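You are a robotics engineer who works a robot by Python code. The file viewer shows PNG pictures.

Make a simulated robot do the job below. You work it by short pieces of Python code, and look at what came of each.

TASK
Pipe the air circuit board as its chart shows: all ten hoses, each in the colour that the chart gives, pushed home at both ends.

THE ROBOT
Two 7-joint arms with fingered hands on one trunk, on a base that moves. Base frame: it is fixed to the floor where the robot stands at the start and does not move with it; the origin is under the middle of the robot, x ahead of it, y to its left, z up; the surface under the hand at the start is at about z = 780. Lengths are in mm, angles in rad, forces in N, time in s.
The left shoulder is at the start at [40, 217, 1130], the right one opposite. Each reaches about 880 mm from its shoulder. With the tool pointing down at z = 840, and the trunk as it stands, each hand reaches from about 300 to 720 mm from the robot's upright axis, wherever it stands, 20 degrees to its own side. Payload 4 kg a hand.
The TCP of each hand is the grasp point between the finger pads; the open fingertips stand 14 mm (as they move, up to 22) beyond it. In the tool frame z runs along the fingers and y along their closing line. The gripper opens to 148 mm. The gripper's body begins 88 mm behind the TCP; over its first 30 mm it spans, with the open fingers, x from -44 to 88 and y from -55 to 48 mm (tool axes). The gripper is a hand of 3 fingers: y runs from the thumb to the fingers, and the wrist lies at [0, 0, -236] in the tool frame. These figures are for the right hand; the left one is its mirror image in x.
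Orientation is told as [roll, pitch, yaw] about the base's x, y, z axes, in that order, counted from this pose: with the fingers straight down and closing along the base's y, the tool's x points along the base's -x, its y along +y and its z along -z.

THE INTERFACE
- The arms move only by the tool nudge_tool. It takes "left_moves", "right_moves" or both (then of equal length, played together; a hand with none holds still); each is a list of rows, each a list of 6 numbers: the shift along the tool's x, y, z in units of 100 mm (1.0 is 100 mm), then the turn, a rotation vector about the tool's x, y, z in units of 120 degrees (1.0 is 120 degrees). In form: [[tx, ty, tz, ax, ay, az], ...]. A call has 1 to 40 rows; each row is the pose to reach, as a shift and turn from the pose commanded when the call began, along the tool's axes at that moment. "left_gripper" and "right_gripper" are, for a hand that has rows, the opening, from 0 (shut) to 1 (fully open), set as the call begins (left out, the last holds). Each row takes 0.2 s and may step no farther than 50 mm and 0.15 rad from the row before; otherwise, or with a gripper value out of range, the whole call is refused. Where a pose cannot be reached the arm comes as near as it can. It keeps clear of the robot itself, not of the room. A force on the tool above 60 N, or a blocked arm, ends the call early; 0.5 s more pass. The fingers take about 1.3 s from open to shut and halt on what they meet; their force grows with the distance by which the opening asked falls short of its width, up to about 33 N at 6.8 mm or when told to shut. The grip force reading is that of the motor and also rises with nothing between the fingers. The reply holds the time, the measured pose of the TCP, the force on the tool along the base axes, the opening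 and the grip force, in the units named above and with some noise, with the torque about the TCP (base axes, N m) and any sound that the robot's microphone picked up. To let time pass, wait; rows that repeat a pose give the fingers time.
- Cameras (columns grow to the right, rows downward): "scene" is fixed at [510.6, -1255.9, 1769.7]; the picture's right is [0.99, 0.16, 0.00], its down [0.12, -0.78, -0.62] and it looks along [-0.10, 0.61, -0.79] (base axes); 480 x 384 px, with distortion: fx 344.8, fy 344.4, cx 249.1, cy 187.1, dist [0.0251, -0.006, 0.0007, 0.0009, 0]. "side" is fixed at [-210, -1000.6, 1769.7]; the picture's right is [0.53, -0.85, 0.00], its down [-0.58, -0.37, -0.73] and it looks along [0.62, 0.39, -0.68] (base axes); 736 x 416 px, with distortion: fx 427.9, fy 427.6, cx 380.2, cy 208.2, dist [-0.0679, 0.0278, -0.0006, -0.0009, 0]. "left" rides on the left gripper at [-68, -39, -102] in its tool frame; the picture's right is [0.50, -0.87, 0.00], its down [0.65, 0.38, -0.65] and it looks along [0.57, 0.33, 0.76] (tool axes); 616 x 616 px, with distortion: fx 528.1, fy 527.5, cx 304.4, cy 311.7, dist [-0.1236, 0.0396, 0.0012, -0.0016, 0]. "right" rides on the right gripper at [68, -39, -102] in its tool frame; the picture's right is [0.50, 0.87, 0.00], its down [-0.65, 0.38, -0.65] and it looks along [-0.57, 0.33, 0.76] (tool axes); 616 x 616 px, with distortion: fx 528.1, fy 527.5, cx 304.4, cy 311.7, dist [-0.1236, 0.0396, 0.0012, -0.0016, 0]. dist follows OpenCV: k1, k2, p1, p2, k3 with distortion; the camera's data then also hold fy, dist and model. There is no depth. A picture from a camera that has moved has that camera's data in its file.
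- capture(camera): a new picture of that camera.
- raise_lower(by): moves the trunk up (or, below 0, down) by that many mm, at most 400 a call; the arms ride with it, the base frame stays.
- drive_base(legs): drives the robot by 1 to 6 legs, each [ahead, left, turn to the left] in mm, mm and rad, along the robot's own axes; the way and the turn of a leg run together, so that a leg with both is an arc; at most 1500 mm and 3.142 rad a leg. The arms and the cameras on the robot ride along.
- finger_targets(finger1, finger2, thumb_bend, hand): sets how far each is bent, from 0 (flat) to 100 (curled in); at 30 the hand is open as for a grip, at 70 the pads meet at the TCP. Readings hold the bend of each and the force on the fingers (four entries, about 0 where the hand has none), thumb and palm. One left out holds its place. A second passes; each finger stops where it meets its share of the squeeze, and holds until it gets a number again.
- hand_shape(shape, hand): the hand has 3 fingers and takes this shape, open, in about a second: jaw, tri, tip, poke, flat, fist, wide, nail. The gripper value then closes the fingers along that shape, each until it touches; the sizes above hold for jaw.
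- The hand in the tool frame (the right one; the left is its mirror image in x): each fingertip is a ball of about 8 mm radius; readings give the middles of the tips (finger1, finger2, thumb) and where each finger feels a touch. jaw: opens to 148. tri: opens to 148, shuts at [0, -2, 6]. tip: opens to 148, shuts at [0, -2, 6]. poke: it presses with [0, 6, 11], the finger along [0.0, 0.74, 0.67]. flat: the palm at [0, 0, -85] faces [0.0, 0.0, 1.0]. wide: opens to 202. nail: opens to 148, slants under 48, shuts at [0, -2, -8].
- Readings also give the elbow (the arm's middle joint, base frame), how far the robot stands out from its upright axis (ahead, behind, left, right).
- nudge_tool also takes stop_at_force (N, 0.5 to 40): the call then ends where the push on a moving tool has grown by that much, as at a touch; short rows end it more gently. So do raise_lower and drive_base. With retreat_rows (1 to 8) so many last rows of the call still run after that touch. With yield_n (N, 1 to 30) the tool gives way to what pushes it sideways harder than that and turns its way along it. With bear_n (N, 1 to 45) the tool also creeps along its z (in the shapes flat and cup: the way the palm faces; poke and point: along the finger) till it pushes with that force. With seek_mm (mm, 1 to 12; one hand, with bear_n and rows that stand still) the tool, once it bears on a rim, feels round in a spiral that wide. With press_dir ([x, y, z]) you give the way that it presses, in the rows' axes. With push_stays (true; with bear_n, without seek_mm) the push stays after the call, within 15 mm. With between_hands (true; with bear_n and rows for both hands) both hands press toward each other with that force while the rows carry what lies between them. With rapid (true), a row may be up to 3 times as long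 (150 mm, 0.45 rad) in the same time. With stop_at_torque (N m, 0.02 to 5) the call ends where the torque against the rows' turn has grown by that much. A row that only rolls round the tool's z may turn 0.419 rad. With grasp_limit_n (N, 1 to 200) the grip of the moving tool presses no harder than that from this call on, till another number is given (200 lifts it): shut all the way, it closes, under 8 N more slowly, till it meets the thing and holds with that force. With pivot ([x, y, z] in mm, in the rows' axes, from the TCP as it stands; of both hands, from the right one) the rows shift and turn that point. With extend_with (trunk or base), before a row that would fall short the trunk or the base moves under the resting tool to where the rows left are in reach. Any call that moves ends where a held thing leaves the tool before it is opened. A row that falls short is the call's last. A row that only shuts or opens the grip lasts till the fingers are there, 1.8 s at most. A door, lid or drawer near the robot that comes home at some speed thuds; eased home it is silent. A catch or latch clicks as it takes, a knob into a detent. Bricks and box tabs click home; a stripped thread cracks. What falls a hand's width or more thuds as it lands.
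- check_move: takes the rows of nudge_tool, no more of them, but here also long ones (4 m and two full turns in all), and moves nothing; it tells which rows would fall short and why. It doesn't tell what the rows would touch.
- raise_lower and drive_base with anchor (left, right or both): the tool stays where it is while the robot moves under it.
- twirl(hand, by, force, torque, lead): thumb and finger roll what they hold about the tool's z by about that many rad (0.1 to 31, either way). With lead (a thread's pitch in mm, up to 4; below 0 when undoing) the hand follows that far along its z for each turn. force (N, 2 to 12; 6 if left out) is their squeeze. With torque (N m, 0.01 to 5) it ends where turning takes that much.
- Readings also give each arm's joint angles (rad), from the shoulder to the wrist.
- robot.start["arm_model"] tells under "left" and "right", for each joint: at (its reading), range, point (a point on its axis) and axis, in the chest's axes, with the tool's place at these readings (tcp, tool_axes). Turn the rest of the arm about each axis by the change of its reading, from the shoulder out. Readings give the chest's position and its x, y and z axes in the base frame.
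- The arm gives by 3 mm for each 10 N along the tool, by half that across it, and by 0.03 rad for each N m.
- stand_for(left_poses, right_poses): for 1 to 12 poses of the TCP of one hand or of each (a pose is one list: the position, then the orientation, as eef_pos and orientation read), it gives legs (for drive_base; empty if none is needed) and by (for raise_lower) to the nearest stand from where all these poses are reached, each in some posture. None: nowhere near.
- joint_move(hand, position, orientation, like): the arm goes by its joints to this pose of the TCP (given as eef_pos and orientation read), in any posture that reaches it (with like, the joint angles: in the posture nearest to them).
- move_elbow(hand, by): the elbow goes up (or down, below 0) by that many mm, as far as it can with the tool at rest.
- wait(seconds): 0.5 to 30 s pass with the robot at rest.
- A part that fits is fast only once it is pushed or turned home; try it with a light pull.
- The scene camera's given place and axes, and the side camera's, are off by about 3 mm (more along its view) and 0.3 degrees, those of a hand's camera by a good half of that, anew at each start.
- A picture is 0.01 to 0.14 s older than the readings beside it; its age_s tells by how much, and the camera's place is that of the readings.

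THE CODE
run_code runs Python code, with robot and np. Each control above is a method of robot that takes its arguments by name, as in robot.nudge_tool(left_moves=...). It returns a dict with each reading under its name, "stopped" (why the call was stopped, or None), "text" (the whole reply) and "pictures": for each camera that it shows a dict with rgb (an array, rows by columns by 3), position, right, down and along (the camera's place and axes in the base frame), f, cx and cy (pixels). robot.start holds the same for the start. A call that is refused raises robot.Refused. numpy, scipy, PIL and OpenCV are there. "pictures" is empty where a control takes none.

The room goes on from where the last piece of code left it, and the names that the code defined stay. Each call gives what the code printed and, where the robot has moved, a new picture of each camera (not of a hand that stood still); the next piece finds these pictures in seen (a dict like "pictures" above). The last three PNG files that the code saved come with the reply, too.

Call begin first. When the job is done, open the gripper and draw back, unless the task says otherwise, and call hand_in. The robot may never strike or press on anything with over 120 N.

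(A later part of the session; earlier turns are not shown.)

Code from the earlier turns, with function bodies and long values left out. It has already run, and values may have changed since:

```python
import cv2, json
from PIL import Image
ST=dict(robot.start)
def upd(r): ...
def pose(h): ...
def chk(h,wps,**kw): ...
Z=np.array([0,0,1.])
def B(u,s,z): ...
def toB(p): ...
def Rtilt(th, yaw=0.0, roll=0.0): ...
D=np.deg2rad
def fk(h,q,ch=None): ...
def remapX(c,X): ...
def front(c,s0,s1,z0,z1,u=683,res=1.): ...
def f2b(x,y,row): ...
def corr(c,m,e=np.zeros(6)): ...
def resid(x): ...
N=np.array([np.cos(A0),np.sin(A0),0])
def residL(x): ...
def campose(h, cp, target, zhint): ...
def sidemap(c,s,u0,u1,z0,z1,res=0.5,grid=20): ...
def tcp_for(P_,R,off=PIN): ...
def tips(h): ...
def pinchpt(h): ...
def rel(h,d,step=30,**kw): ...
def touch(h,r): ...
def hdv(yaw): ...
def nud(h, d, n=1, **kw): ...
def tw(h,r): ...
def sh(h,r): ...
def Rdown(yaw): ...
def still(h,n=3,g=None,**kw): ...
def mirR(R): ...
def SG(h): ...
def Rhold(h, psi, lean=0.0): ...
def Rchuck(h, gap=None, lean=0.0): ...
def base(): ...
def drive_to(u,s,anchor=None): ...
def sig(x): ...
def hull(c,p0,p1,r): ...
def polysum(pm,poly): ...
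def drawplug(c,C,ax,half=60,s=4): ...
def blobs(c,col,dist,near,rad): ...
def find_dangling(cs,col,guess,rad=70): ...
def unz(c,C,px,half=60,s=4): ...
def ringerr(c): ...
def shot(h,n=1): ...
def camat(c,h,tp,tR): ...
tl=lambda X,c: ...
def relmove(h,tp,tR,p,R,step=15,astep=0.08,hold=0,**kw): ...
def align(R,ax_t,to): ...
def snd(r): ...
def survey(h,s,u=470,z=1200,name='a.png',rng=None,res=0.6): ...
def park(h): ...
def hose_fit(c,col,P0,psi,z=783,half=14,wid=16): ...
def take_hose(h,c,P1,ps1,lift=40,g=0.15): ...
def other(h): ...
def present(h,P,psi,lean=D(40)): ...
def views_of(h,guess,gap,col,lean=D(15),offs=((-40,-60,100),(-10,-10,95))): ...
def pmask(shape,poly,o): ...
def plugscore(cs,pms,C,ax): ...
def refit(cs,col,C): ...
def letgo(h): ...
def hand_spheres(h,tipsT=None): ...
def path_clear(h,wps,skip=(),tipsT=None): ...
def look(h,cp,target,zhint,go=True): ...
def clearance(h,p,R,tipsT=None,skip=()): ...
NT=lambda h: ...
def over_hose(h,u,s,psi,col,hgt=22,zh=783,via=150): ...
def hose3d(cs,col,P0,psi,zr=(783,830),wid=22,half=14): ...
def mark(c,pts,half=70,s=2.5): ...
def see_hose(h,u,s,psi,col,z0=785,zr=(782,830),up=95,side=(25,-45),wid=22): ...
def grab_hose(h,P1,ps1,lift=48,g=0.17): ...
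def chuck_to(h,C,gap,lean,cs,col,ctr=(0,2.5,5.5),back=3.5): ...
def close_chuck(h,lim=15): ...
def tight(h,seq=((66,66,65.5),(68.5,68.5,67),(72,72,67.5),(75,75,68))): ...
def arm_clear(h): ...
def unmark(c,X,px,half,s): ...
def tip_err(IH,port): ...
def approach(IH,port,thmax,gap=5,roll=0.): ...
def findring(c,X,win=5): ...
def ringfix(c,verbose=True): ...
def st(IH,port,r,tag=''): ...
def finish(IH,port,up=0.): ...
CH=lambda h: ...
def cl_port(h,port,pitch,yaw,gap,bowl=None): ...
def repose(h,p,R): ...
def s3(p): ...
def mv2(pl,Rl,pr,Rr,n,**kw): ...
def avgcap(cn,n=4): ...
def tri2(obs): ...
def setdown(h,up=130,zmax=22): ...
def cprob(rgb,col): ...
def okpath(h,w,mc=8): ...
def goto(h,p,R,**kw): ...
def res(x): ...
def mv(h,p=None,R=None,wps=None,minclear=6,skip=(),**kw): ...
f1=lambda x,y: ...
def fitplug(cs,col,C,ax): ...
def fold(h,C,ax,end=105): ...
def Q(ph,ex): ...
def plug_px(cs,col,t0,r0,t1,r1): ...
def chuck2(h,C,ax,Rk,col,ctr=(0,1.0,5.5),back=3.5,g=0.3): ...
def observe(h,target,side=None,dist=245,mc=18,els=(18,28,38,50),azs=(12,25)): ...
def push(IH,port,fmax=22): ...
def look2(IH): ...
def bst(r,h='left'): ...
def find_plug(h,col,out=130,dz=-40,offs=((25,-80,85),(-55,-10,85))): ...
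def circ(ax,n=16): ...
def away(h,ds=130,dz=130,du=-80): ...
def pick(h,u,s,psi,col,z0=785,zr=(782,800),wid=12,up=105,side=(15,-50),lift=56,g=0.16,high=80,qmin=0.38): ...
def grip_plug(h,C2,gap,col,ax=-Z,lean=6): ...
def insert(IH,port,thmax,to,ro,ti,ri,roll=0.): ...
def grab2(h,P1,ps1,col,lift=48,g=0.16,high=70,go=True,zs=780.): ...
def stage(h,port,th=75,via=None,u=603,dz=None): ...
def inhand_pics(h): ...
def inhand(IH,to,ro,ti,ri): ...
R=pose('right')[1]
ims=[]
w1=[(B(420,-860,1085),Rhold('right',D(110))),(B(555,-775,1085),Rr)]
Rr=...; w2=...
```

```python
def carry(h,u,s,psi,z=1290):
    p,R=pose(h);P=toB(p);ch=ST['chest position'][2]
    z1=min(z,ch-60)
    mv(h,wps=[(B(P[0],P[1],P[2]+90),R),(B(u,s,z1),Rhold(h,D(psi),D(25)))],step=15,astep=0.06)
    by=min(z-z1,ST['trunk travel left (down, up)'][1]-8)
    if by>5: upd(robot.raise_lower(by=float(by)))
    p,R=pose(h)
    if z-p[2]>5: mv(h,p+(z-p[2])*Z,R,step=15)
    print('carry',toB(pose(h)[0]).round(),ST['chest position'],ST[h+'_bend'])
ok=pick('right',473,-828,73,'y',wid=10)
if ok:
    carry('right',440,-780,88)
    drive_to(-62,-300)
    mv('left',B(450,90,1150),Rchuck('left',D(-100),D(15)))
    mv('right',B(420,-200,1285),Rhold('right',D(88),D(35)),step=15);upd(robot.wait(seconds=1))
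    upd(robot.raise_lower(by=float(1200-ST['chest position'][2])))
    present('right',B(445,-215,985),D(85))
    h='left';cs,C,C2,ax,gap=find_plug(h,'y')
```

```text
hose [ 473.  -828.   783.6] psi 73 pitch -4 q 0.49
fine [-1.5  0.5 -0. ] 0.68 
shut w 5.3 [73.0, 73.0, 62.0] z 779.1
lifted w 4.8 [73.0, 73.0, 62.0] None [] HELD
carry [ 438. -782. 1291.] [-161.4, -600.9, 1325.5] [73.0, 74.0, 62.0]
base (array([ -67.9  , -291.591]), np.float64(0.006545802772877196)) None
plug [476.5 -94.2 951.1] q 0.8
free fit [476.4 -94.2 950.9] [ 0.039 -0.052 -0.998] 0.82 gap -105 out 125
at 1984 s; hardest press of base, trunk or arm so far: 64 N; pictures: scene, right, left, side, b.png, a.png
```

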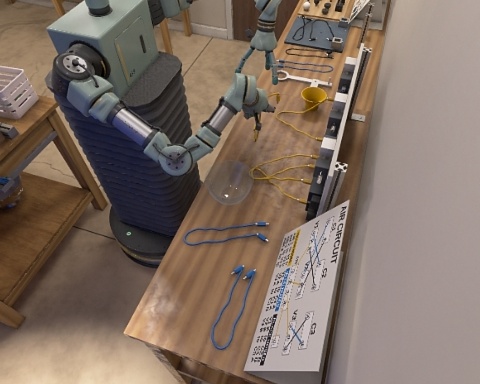

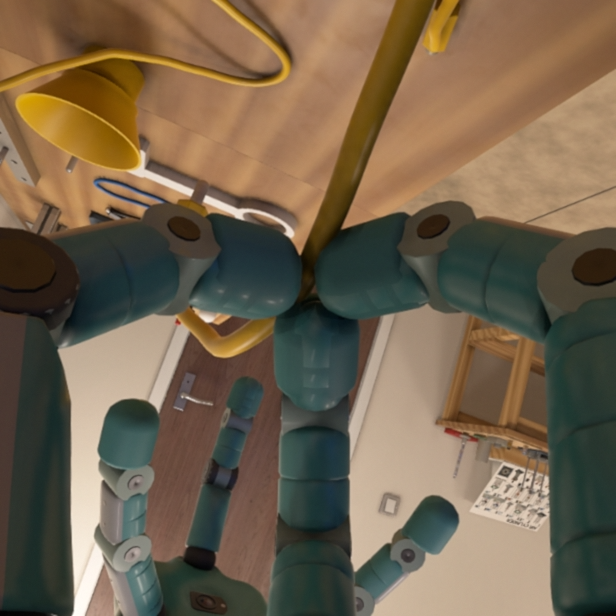

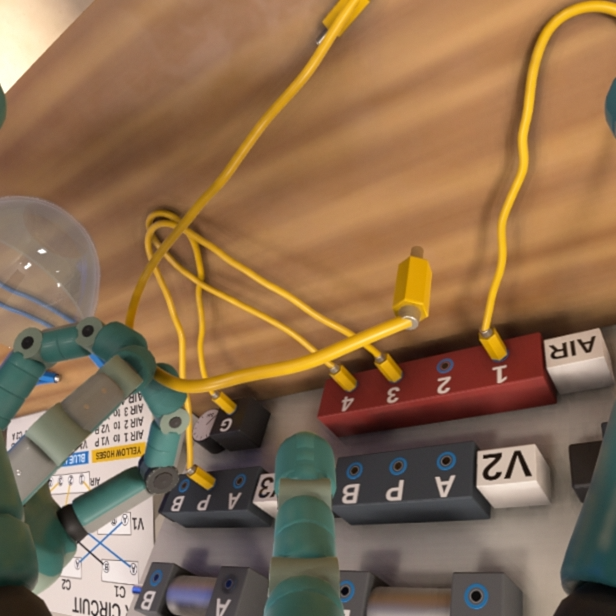

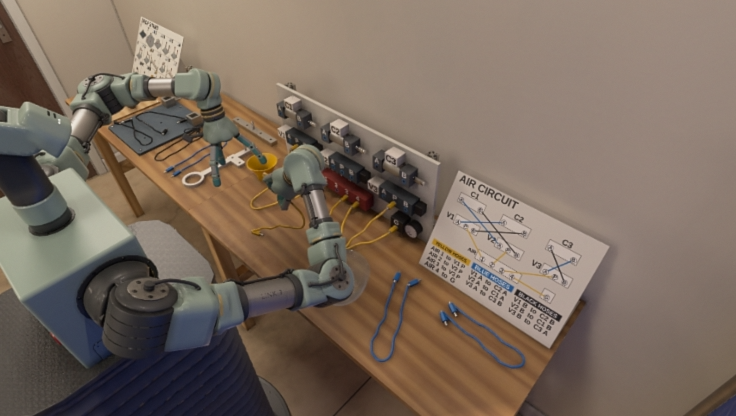

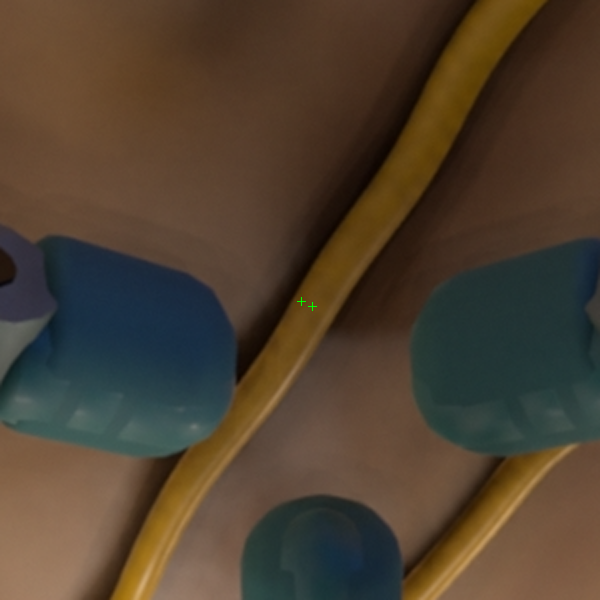

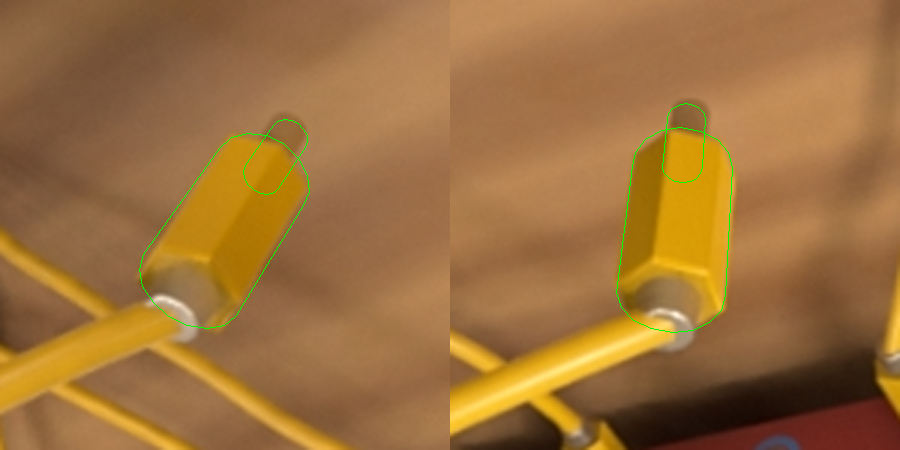

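```python
if grip_plug(h,C2,gap,'y',lean=8):
    mv('right',B(440,-450,1150),Rhold('right',D(85),D(25)))
    stage(h,'A2',70,u=600,dz=31)
    observe('right',pose(h)[0]+10*N,els=(30,40,50))
    IH=inhand_pics(h)
```

```text
near shift [0.6 0.3] 0.83
[16.3, 16.2, 0.0, 0.1, 15.6, 0.0] [[-8.6, 6.4, 5.7], [12.2, 4.4, 4.7], [-0.4, -11.2, 5.1]] ['left_touch: [[-5.1, 3.9, 5.1], [8.6, 3.1, 5.2], [-0.7, -5.5, 5.9]]']
held 10.8 [15.6, 17.0, 0.0, 0.0, 15.5, 0.1]
wrist [ 380. -180.  930.] elbow [ 248.   60. 1003.] {'table': 105, 'funnel': 231, 'bowl': 171, 'post1': 711, 'post2': 826, 'sock1': 596, 'sock2': 804} [0.937, 0.468, -1.501, 1.609, 0.093, -1.342, -1.136]
observer el 30 az 12 [ 590. -281.  901.]
wrist [ 574. -355. 1124.] elbow [ 329. -501. 1102.] {'table': 267, 'funnel': 434, 'bowl': 174, 'post1': 991, 'post2': 1129, 'sock1': 934, 'sock2': 1168} [1.264, 0.038, -1.009, 0.796, 1.723, -1.759, -1.23]
at 2015 s; hardest press of base, trunk or arm so far: 64 N; pictures: scene, right, left, side, c.png, b.png, a.png
```

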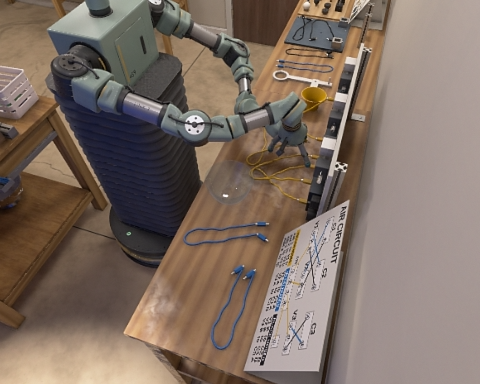

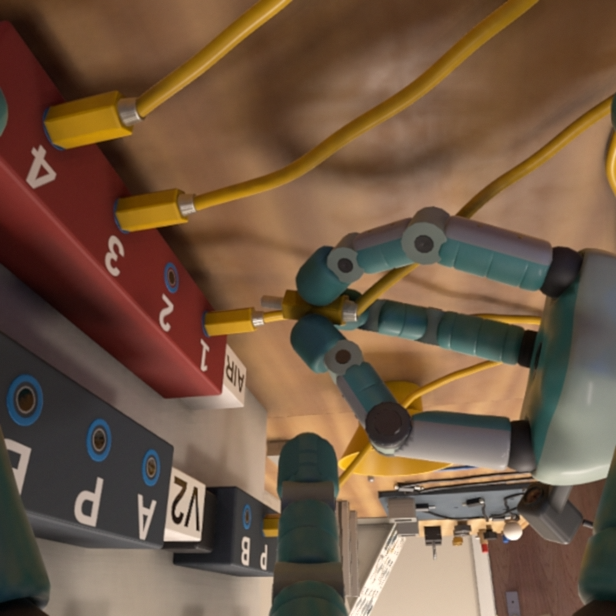

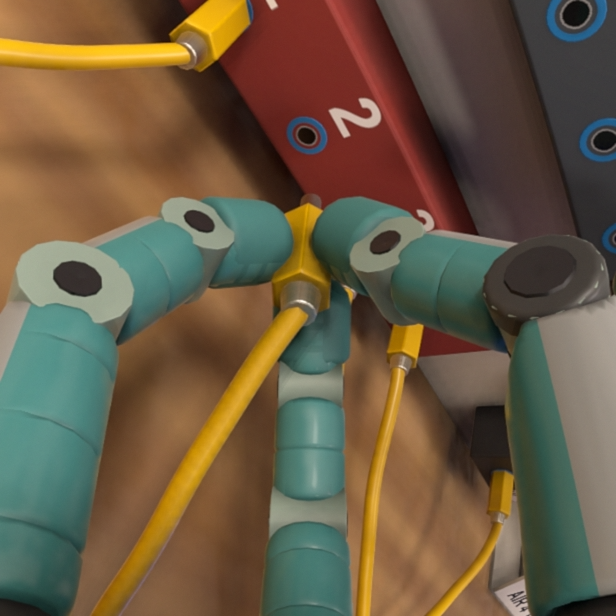

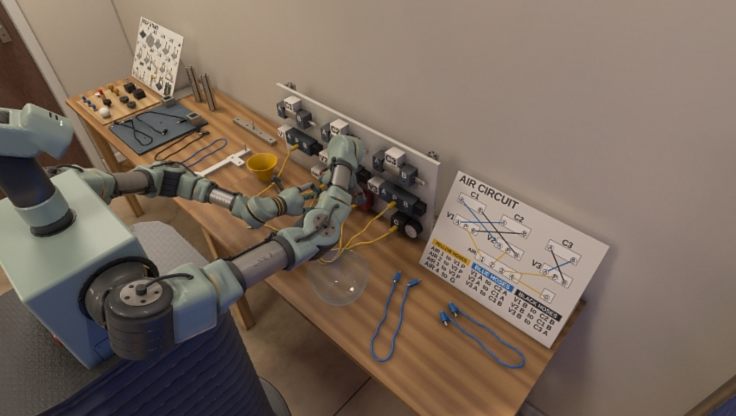

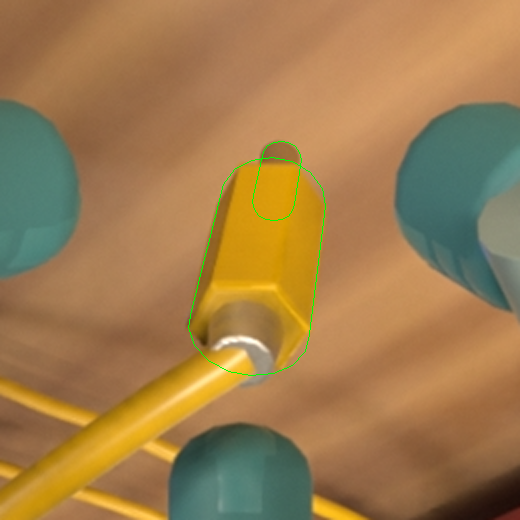

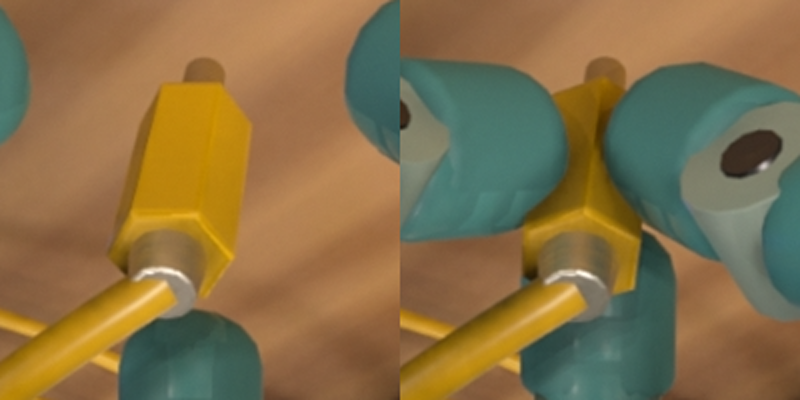

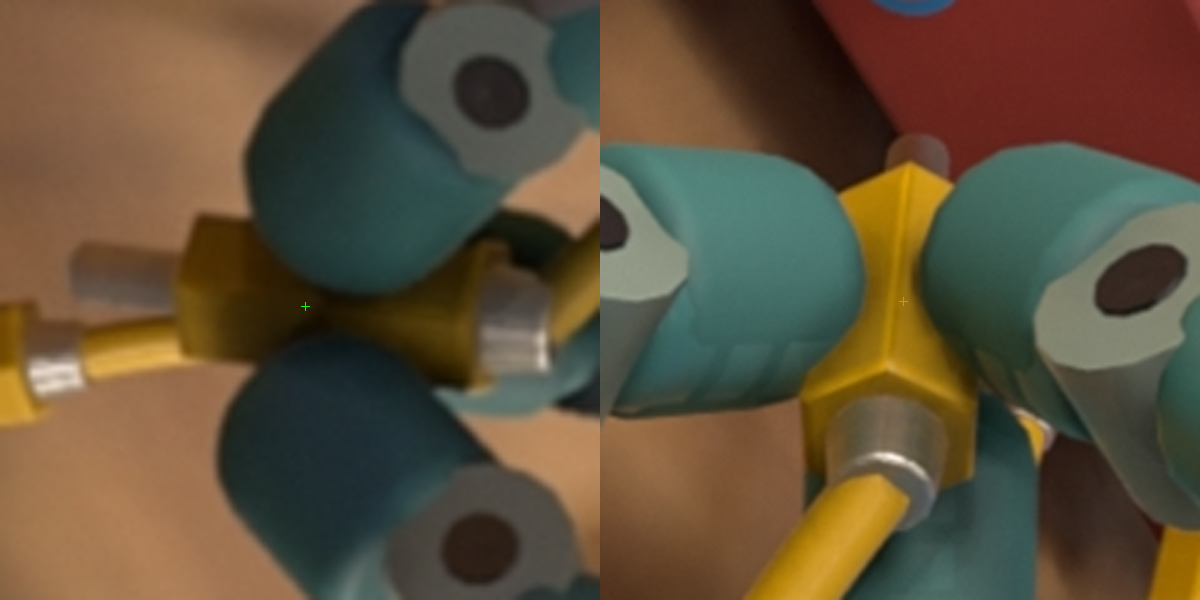

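```python
ok=insert(IH,'A2',78,(71,272),(553,325),(917,158),(889,491))
if ok:
    import shutil;shutil.copy('a.png','b.png')
    mv(h,B(540,-130,1010),Rtilt(D(45)),step=15,astep=0.06)
    goto('right',B(450,-520,1100),Rtilt(D(35)))
    c=survey('left',-150,u=470,z=1230,rng=(-480,150),res=0.6)
```

```text
right ['V1B', 'V2A', 'V2P', 'V2B', 'A2'] shift [0.4 0.1 0. ] rms 0.12
  left ['A2'] shift [-0.5 -0.8 -0.3] rms 0.1
tip [-0.1 -2.  36.4] rear [  1.1   1.8 -10.3] len 46.9 err 0.4 0.03 ax [-0.024 -0.081  0.996]
plug pitch down 7.4 clear ('table', 18.0) ('board', 6.9)
  left ['A2'] shift [-0.7 -2.1 -0.1] rms 0.12
tip-port [-3.5 -1.8  0.2]
no rings
tip-port [-3.   1.   0.4]
wrist [ 415. -172.  876.] elbow [254.  33. 991.] {'table': 51, 'funnel': 206, 'bowl': 169, 'post1': 730, 'post2': 846, 'sock1': 613, 'sock2': 824} [0.923, 0.387, -1.548, 1.314, -0.234, -1.121, -0.981]
enter [0.9 2.5 0.4] F [ 0.   0.4 -0.1] ff [17.4, 16.8, 15.7]  
level [2.5 1.6 0. ] F [-1.5 -1.3  1.3] ff [16.9, 16.8, 16.7]  
level [ 4.   1.2 -1.8] F [-2.1 -0.6  2.9] ff [16.8, 16.8, 18.8]  
push [ 4.4  0.8 -2.5] F [-3.6 -0.6  1.7] ff [17.1, 16.7, 19.1]  
push [ 7.   1.  -2.1] F [-3.4 -0.2  3. ] ff [16.9, 17.0, 19.3]  
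push [ 8.3  1.3 -1.7] F [-6.4 -1.5  2.8] ff [17.3, 17.6, 18.8]  
push [10.1  1.9 -2. ] F [-7.5 -0.5  3.7] ff [17.3, 18.2, 19.3]  
push [ 8.9  0.3 -1.9] F [-10.3  -0.6   2.8] ff [17.6, 18.7, 19.4]  
push [10.9  1.7 -3. ] F [-11.8  -0.2   3.7] ff [17.9, 19.3, 19.8]  
push [14.5  2.3 -2.4] F [-10.2  -1.2   1.2] ff [17.6, 19.7, 18.5] snap 
unload [14.4  1.9 -2.4] F [-1.1 -0.1  1. ] ff [17.0, 18.2, 15.5]  
pull [13.2  0.5 -0.6] F [ 6.  -2.3  0. ] ff [16.3, 17.3, 12.7]  
HELD
at 2049 s; hardest press of base, trunk or arm so far: 64 N; pictures: scene, right, left, side, b.png, a.png
```

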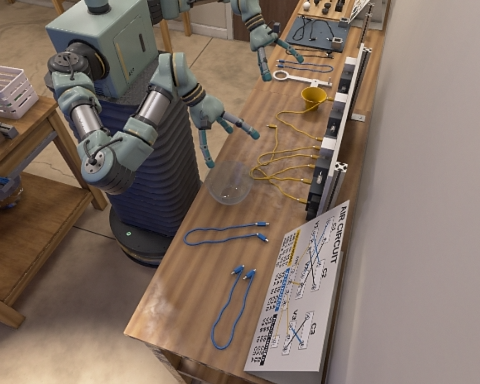

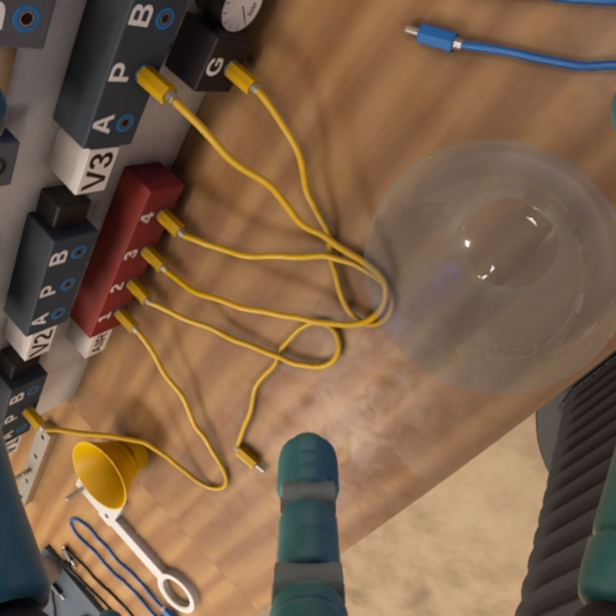

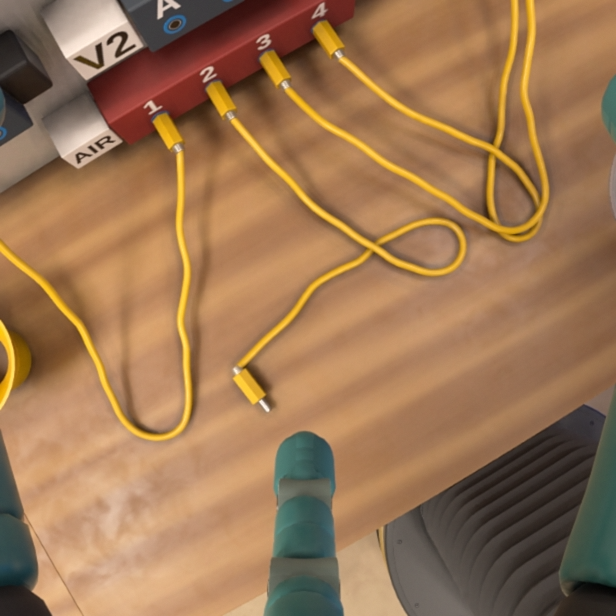

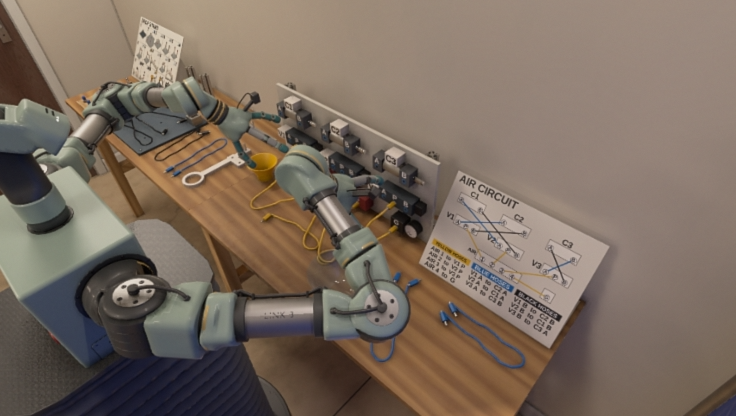

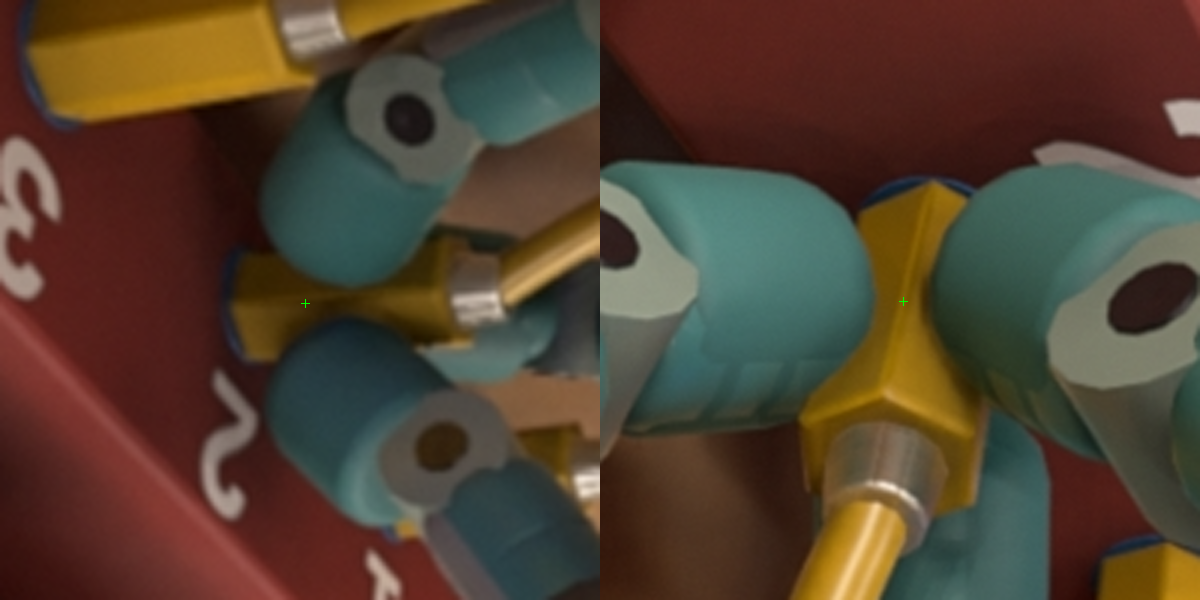

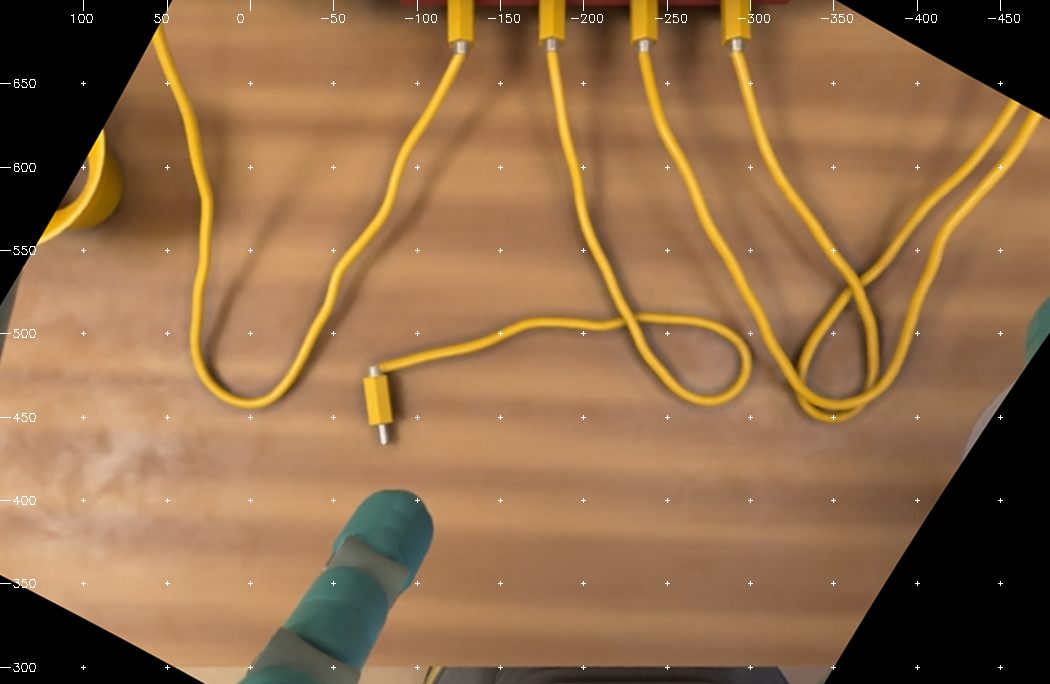

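```python
mv('left',B(450,100,1120),Rchuck('left',D(-100),D(15)))
ok=pick('right',506,-188,88,'y',wid=10,up=115)
if ok:
    present('right',B(470,-250,990),D(85))
    h='left';cs,C,C2,ax,gap=find_plug(h,'y',out=115,dz=-20)
```

```text
hose [ 506.  -188.   782.6] psi 87 pitch 1 q 0.53
fine [ 0.8 -0.  -0. ] 0.8 
shut w 3.7 [73.0, 74.0, 62.0] z 779.9
lifted w 2.9 [73.0, 75.0, 62.0] None [] HELD
plug [ 498.9 -143.2  972.6] q 0.7
free fit [ 499.  -143.2  972.6] [ 0.052  0.008 -0.999] 0.71 gap -105 out 112
at 2090 s; hardest press of base, trunk or arm so far: 64 N; pictures: scene, right, left, side, b.png, a.png
```

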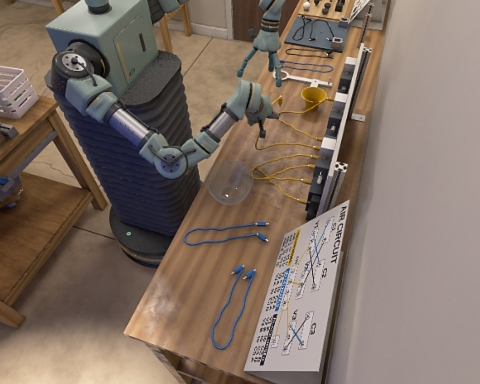

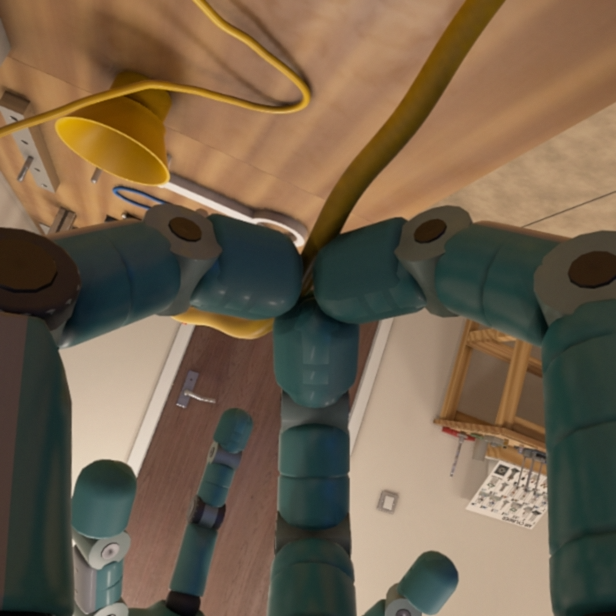

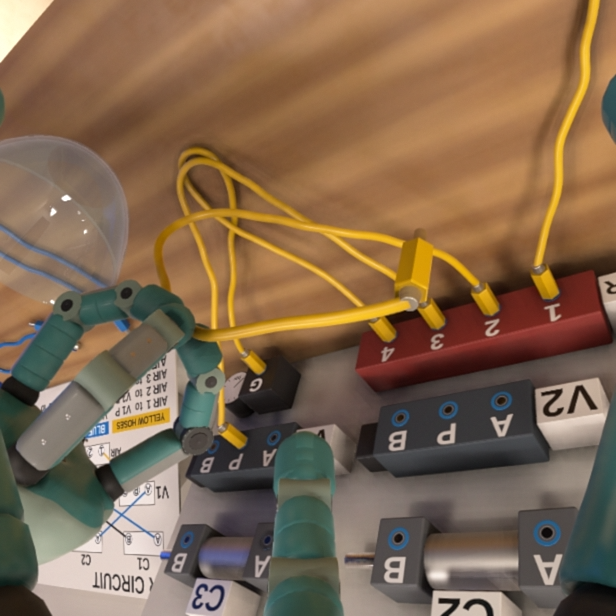

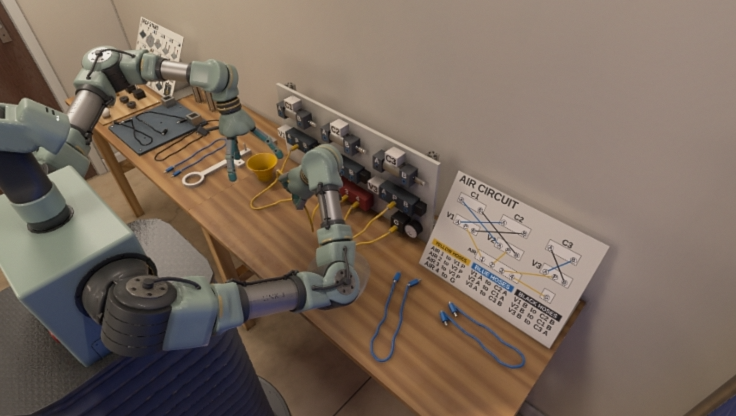

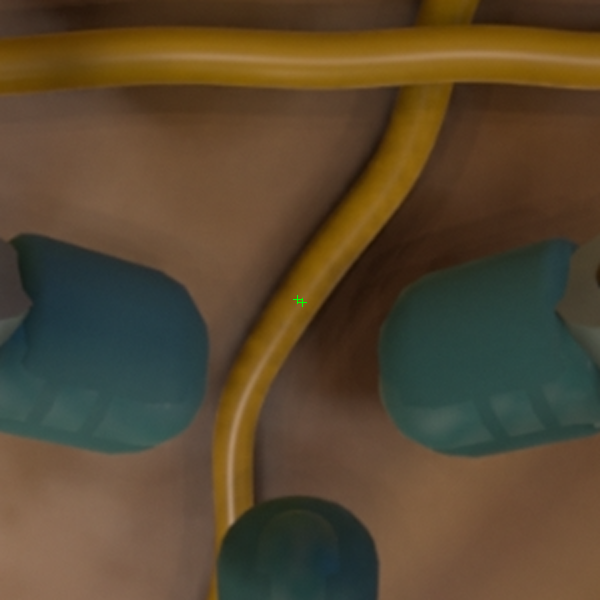

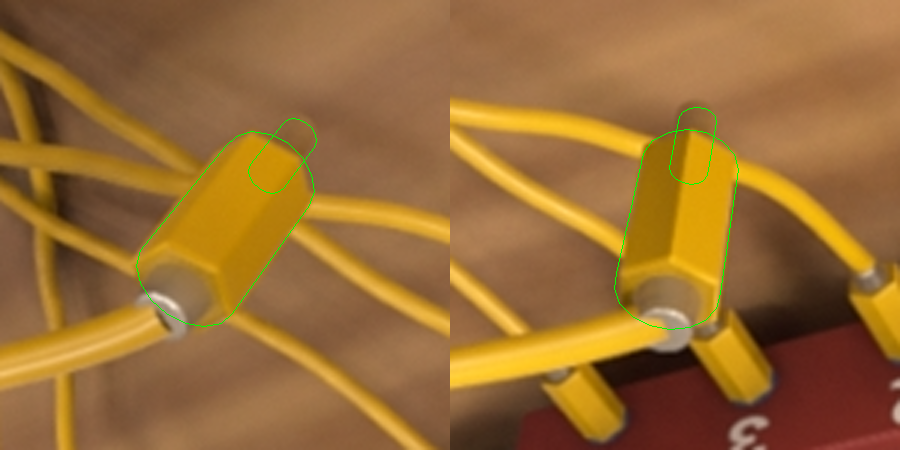

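```python
if grip_plug(h,C2,gap,'y',lean=10):
    mv('right',B(440,-480,1150),Rhold('right',D(85),D(25)))
    stage(h,'V2P',78)
    observe('right',pose(h)[0]+10*N,els=(24,34,45))
    IH=inhand_pics(h)
```

```text
near shift [-1.5  0.3] 0.72
[15.8, 15.8, 0.0, 0.0, 15.7, 0.0] [[-11.3, 6.2, 4.6], [10.1, 6.7, 4.9], [0.5, -10.0, 5.6]] ['left_touch: [[-6.2, 3.8, 5.6], [6.2, 3.9, 4.1], [-0.2, -5.4, 4.8]]']
held 11.2 [15.7, 15.7, 0.0, 0.0, 15.6, 0.0]
wrist [ 374. -215.  986.] elbow [ 305.   37. 1098.] {'table': 161, 'funnel': 262, 'bowl': 162, 'post1': 704, 'post2': 824, 'sock1': 618, 'sock2': 827} [1.285, 0.393, -1.885, 1.723, 0.291, -1.641, -0.74]
observer el 24 az 12 [ 592. -322.  977.]
wrist [ 572. -419. 1191.] elbow [ 332. -558. 1127.] {'table': 292, 'funnel': 525, 'bowl': 201, 'post1': 1064, 'post2': 1201, 'sock1': 1015, 'sock2': 1247} [1.309, 0.197, -0.96, 0.988, 1.894, -1.838, -1.161]
at 2122 s; hardest press of base, trunk or arm so far: 64 N; pictures: scene, right, left, side, c.png, b.png, a.png
```

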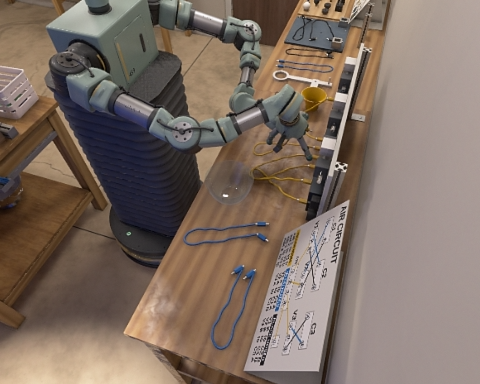

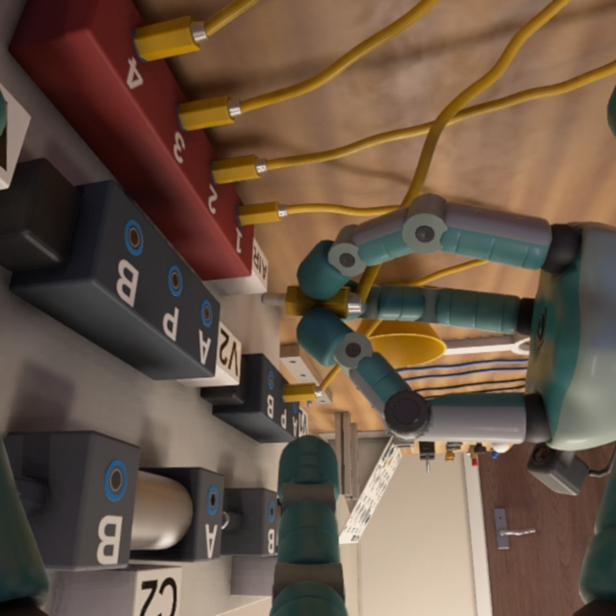

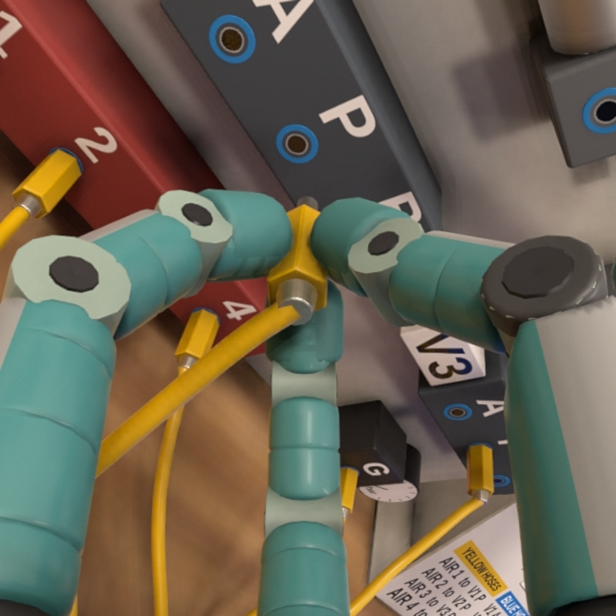

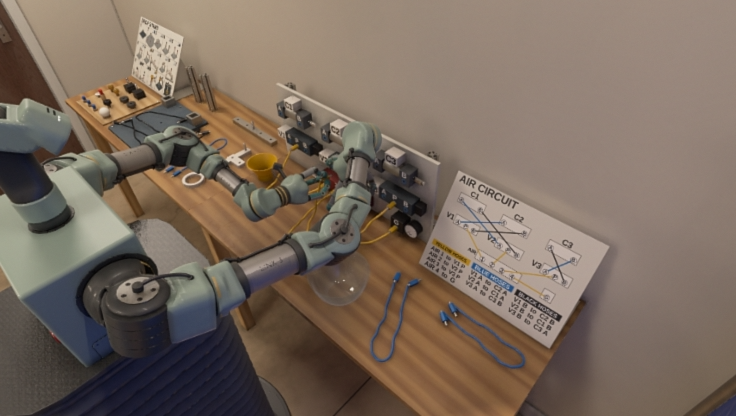

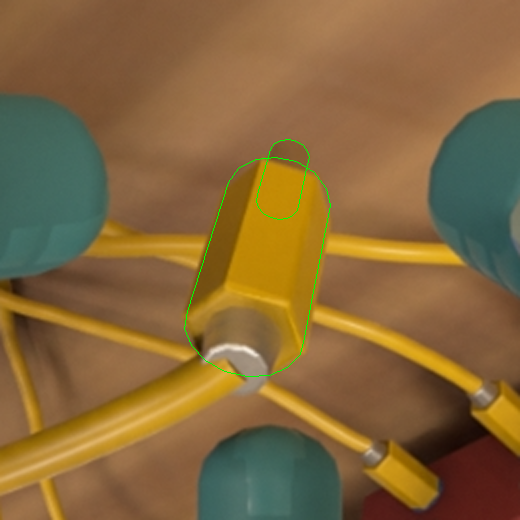

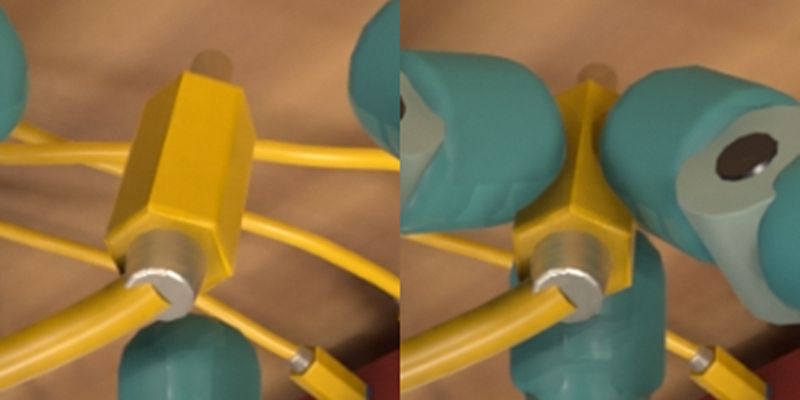

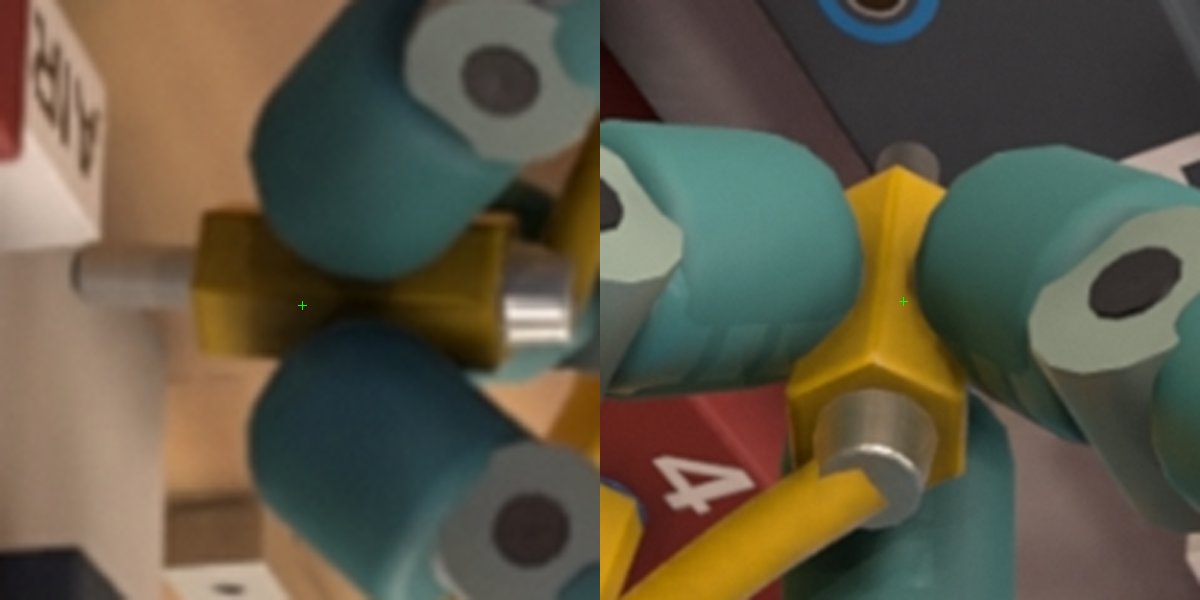

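```python
ok=insert(IH,'V2P',88,(73,275),(573,298),(907,167),(876,487))
if ok:
    shutil.copy('a.png','b.png')
    mv(h,B(520,-130,1080),Rtilt(D(45)),step=15,astep=0.06)
    goto('right',B(450,-520,1120),Rtilt(D(35)))
    c=survey('left',-150,u=470,z=1260,rng=(-480,150),res=0.6)
```

```text
right ['C2A', 'C2B', 'V2A', 'V2P', 'V2B'] shift [0.5 0.3 0.5] rms 0.08
  left ['V2A', 'V2P', 'V3A'] shift [ 0.5 -1.7 -1. ] rms 0.2
tip [-0.7 -1.2 34.3] rear [ -1.4   1.6 -12.7] len 47.0 err 0.35 0.19 ax [ 0.014 -0.06   0.998]
plug pitch down 0.0 clear ('board', 23.5) ('board', 6.5)
  left ['V2A', 'V2P', 'V3A'] shift [ 0.6 -2.2 -0.2] rms 0.56
tip-port [-5.4 -0.7 -0.5]
  left ['V2A', 'V2P', 'V3A'] shift [ 0.5 -2.1 -0.8] rms 0.65
tip-port [-5.5 -0.  -0.1]
wrist [ 408. -216.  933.] elbow [ 302.    7. 1072.] {'table': 108, 'funnel': 241, 'bowl': 135, 'post1': 728, 'post2': 849, 'sock1': 635, 'sock2': 848} [1.218, 0.304, -1.934, 1.438, 0.054, -1.532, -0.627]
enter [1.8 0.5 1.8] F [-2.  -0.1 -0.1] ff [15.9, 16.3, 15.4]  
push [2.6 2.8 0.8] F [-2.7 -0.4 -0.4] ff [15.9, 16.7, 15.7]  
push [2.6 2.3 0.8] F [-4.5  0.3  0.1] ff [16.2, 16.9, 15.8]  
push [5.8 1.3 0.8] F [-3.7 -0.2  0.5] ff [16.3, 16.8, 15.9]  
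push [7.  2.6 2. ] F [-5.1  0.4 -0.4] ff [16.4, 17.1, 16.2]  
push [8.  1.1 1.6] F [-9.3  0.5 -0.6] ff [17.0, 17.2, 16.5]  
push [8.8 1.3 0.9] F [-11.    2.2  -0.5] ff [17.6, 17.7, 17.0]  
push [13.   2.6 -0.1] F [-9.   0.3  0.2] ff [17.5, 17.7, 17.1] snap 
unload [12.9  2.5  0.1] F [-1.6  1.   0. ] ff [16.9, 17.0, 16.6]  
pull [10.5  2.2  0.2] F [ 6.4 -0.6 -0.5] ff [15.0, 15.0, 14.8]  
HELD
at 2151 s; hardest press of base, trunk or arm so far: 64 N; pictures: scene, right, left, side, b.png, a.png
```

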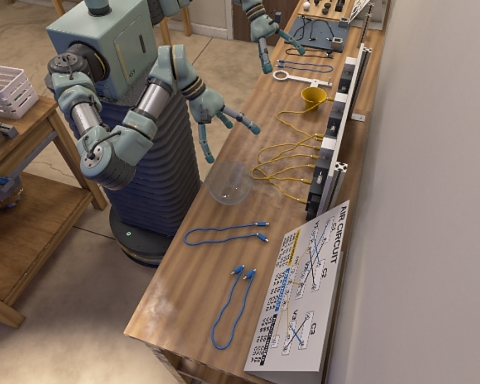

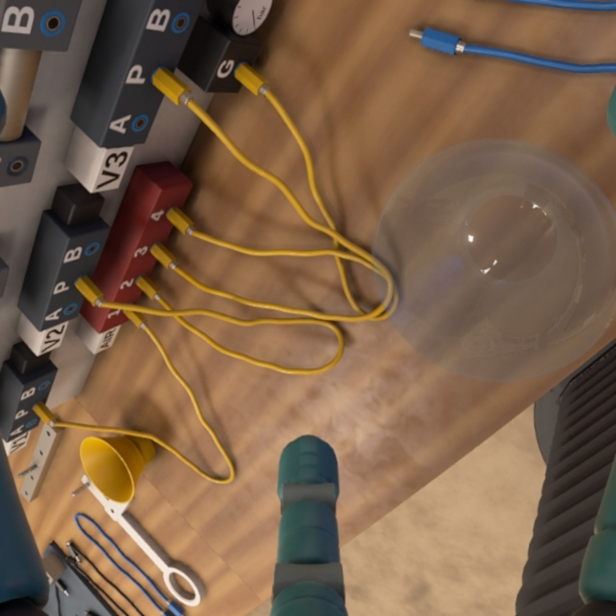

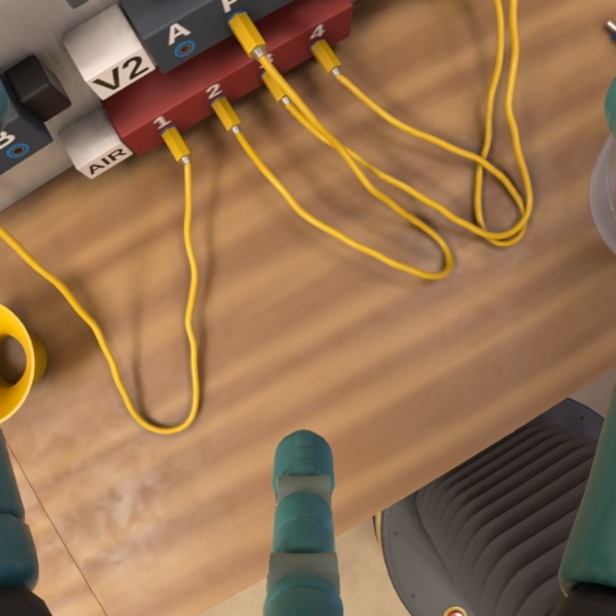

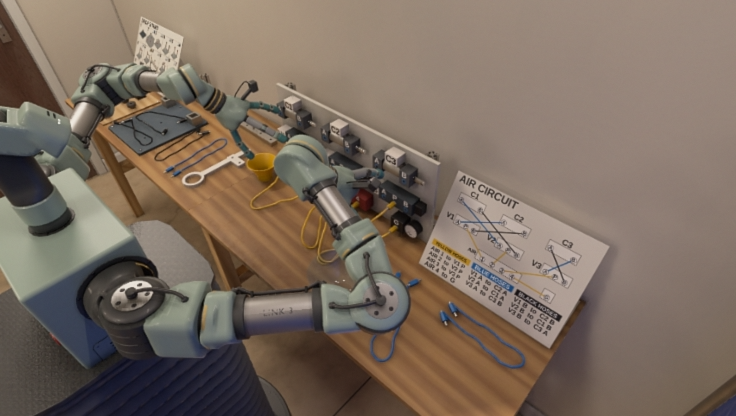

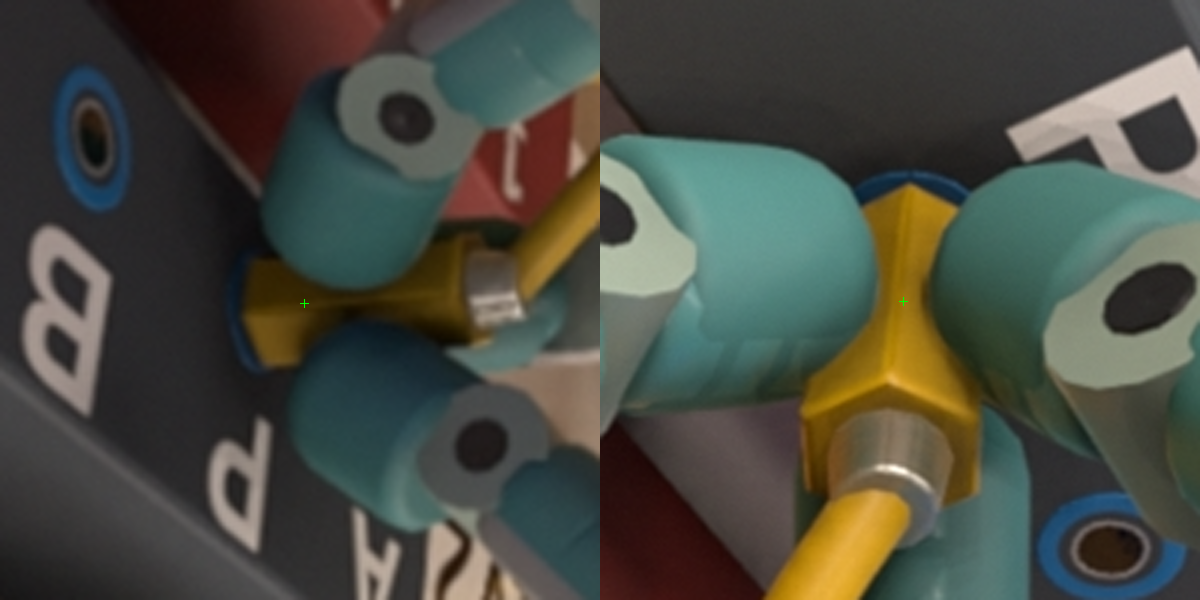

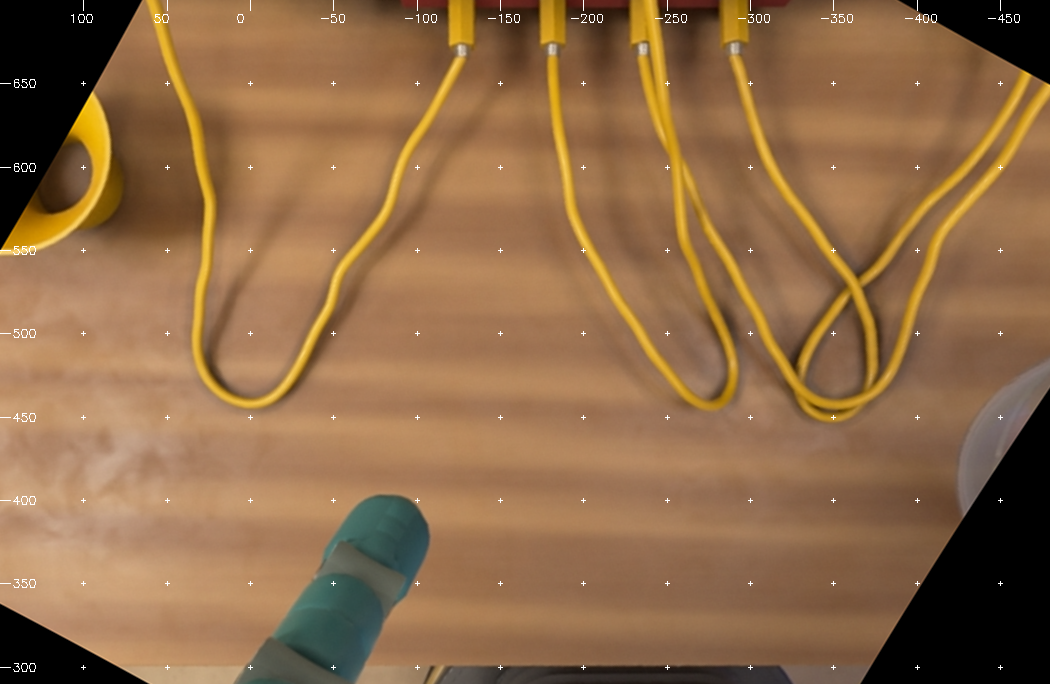

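```python
goto('left',B(440,0,1130),Rtilt(D(35)))
drive_to(-62,170)
c=survey('left',430,u=480,z=1200,rng=(180,700),res=0.55)
```

```text
base (array([-59.562, 164.908]), np.float64(0.007545802772877197)) None
at 2163 s; hardest press of base, trunk or arm so far: 64 N; pictures: scene, right, left, side, a.png
```

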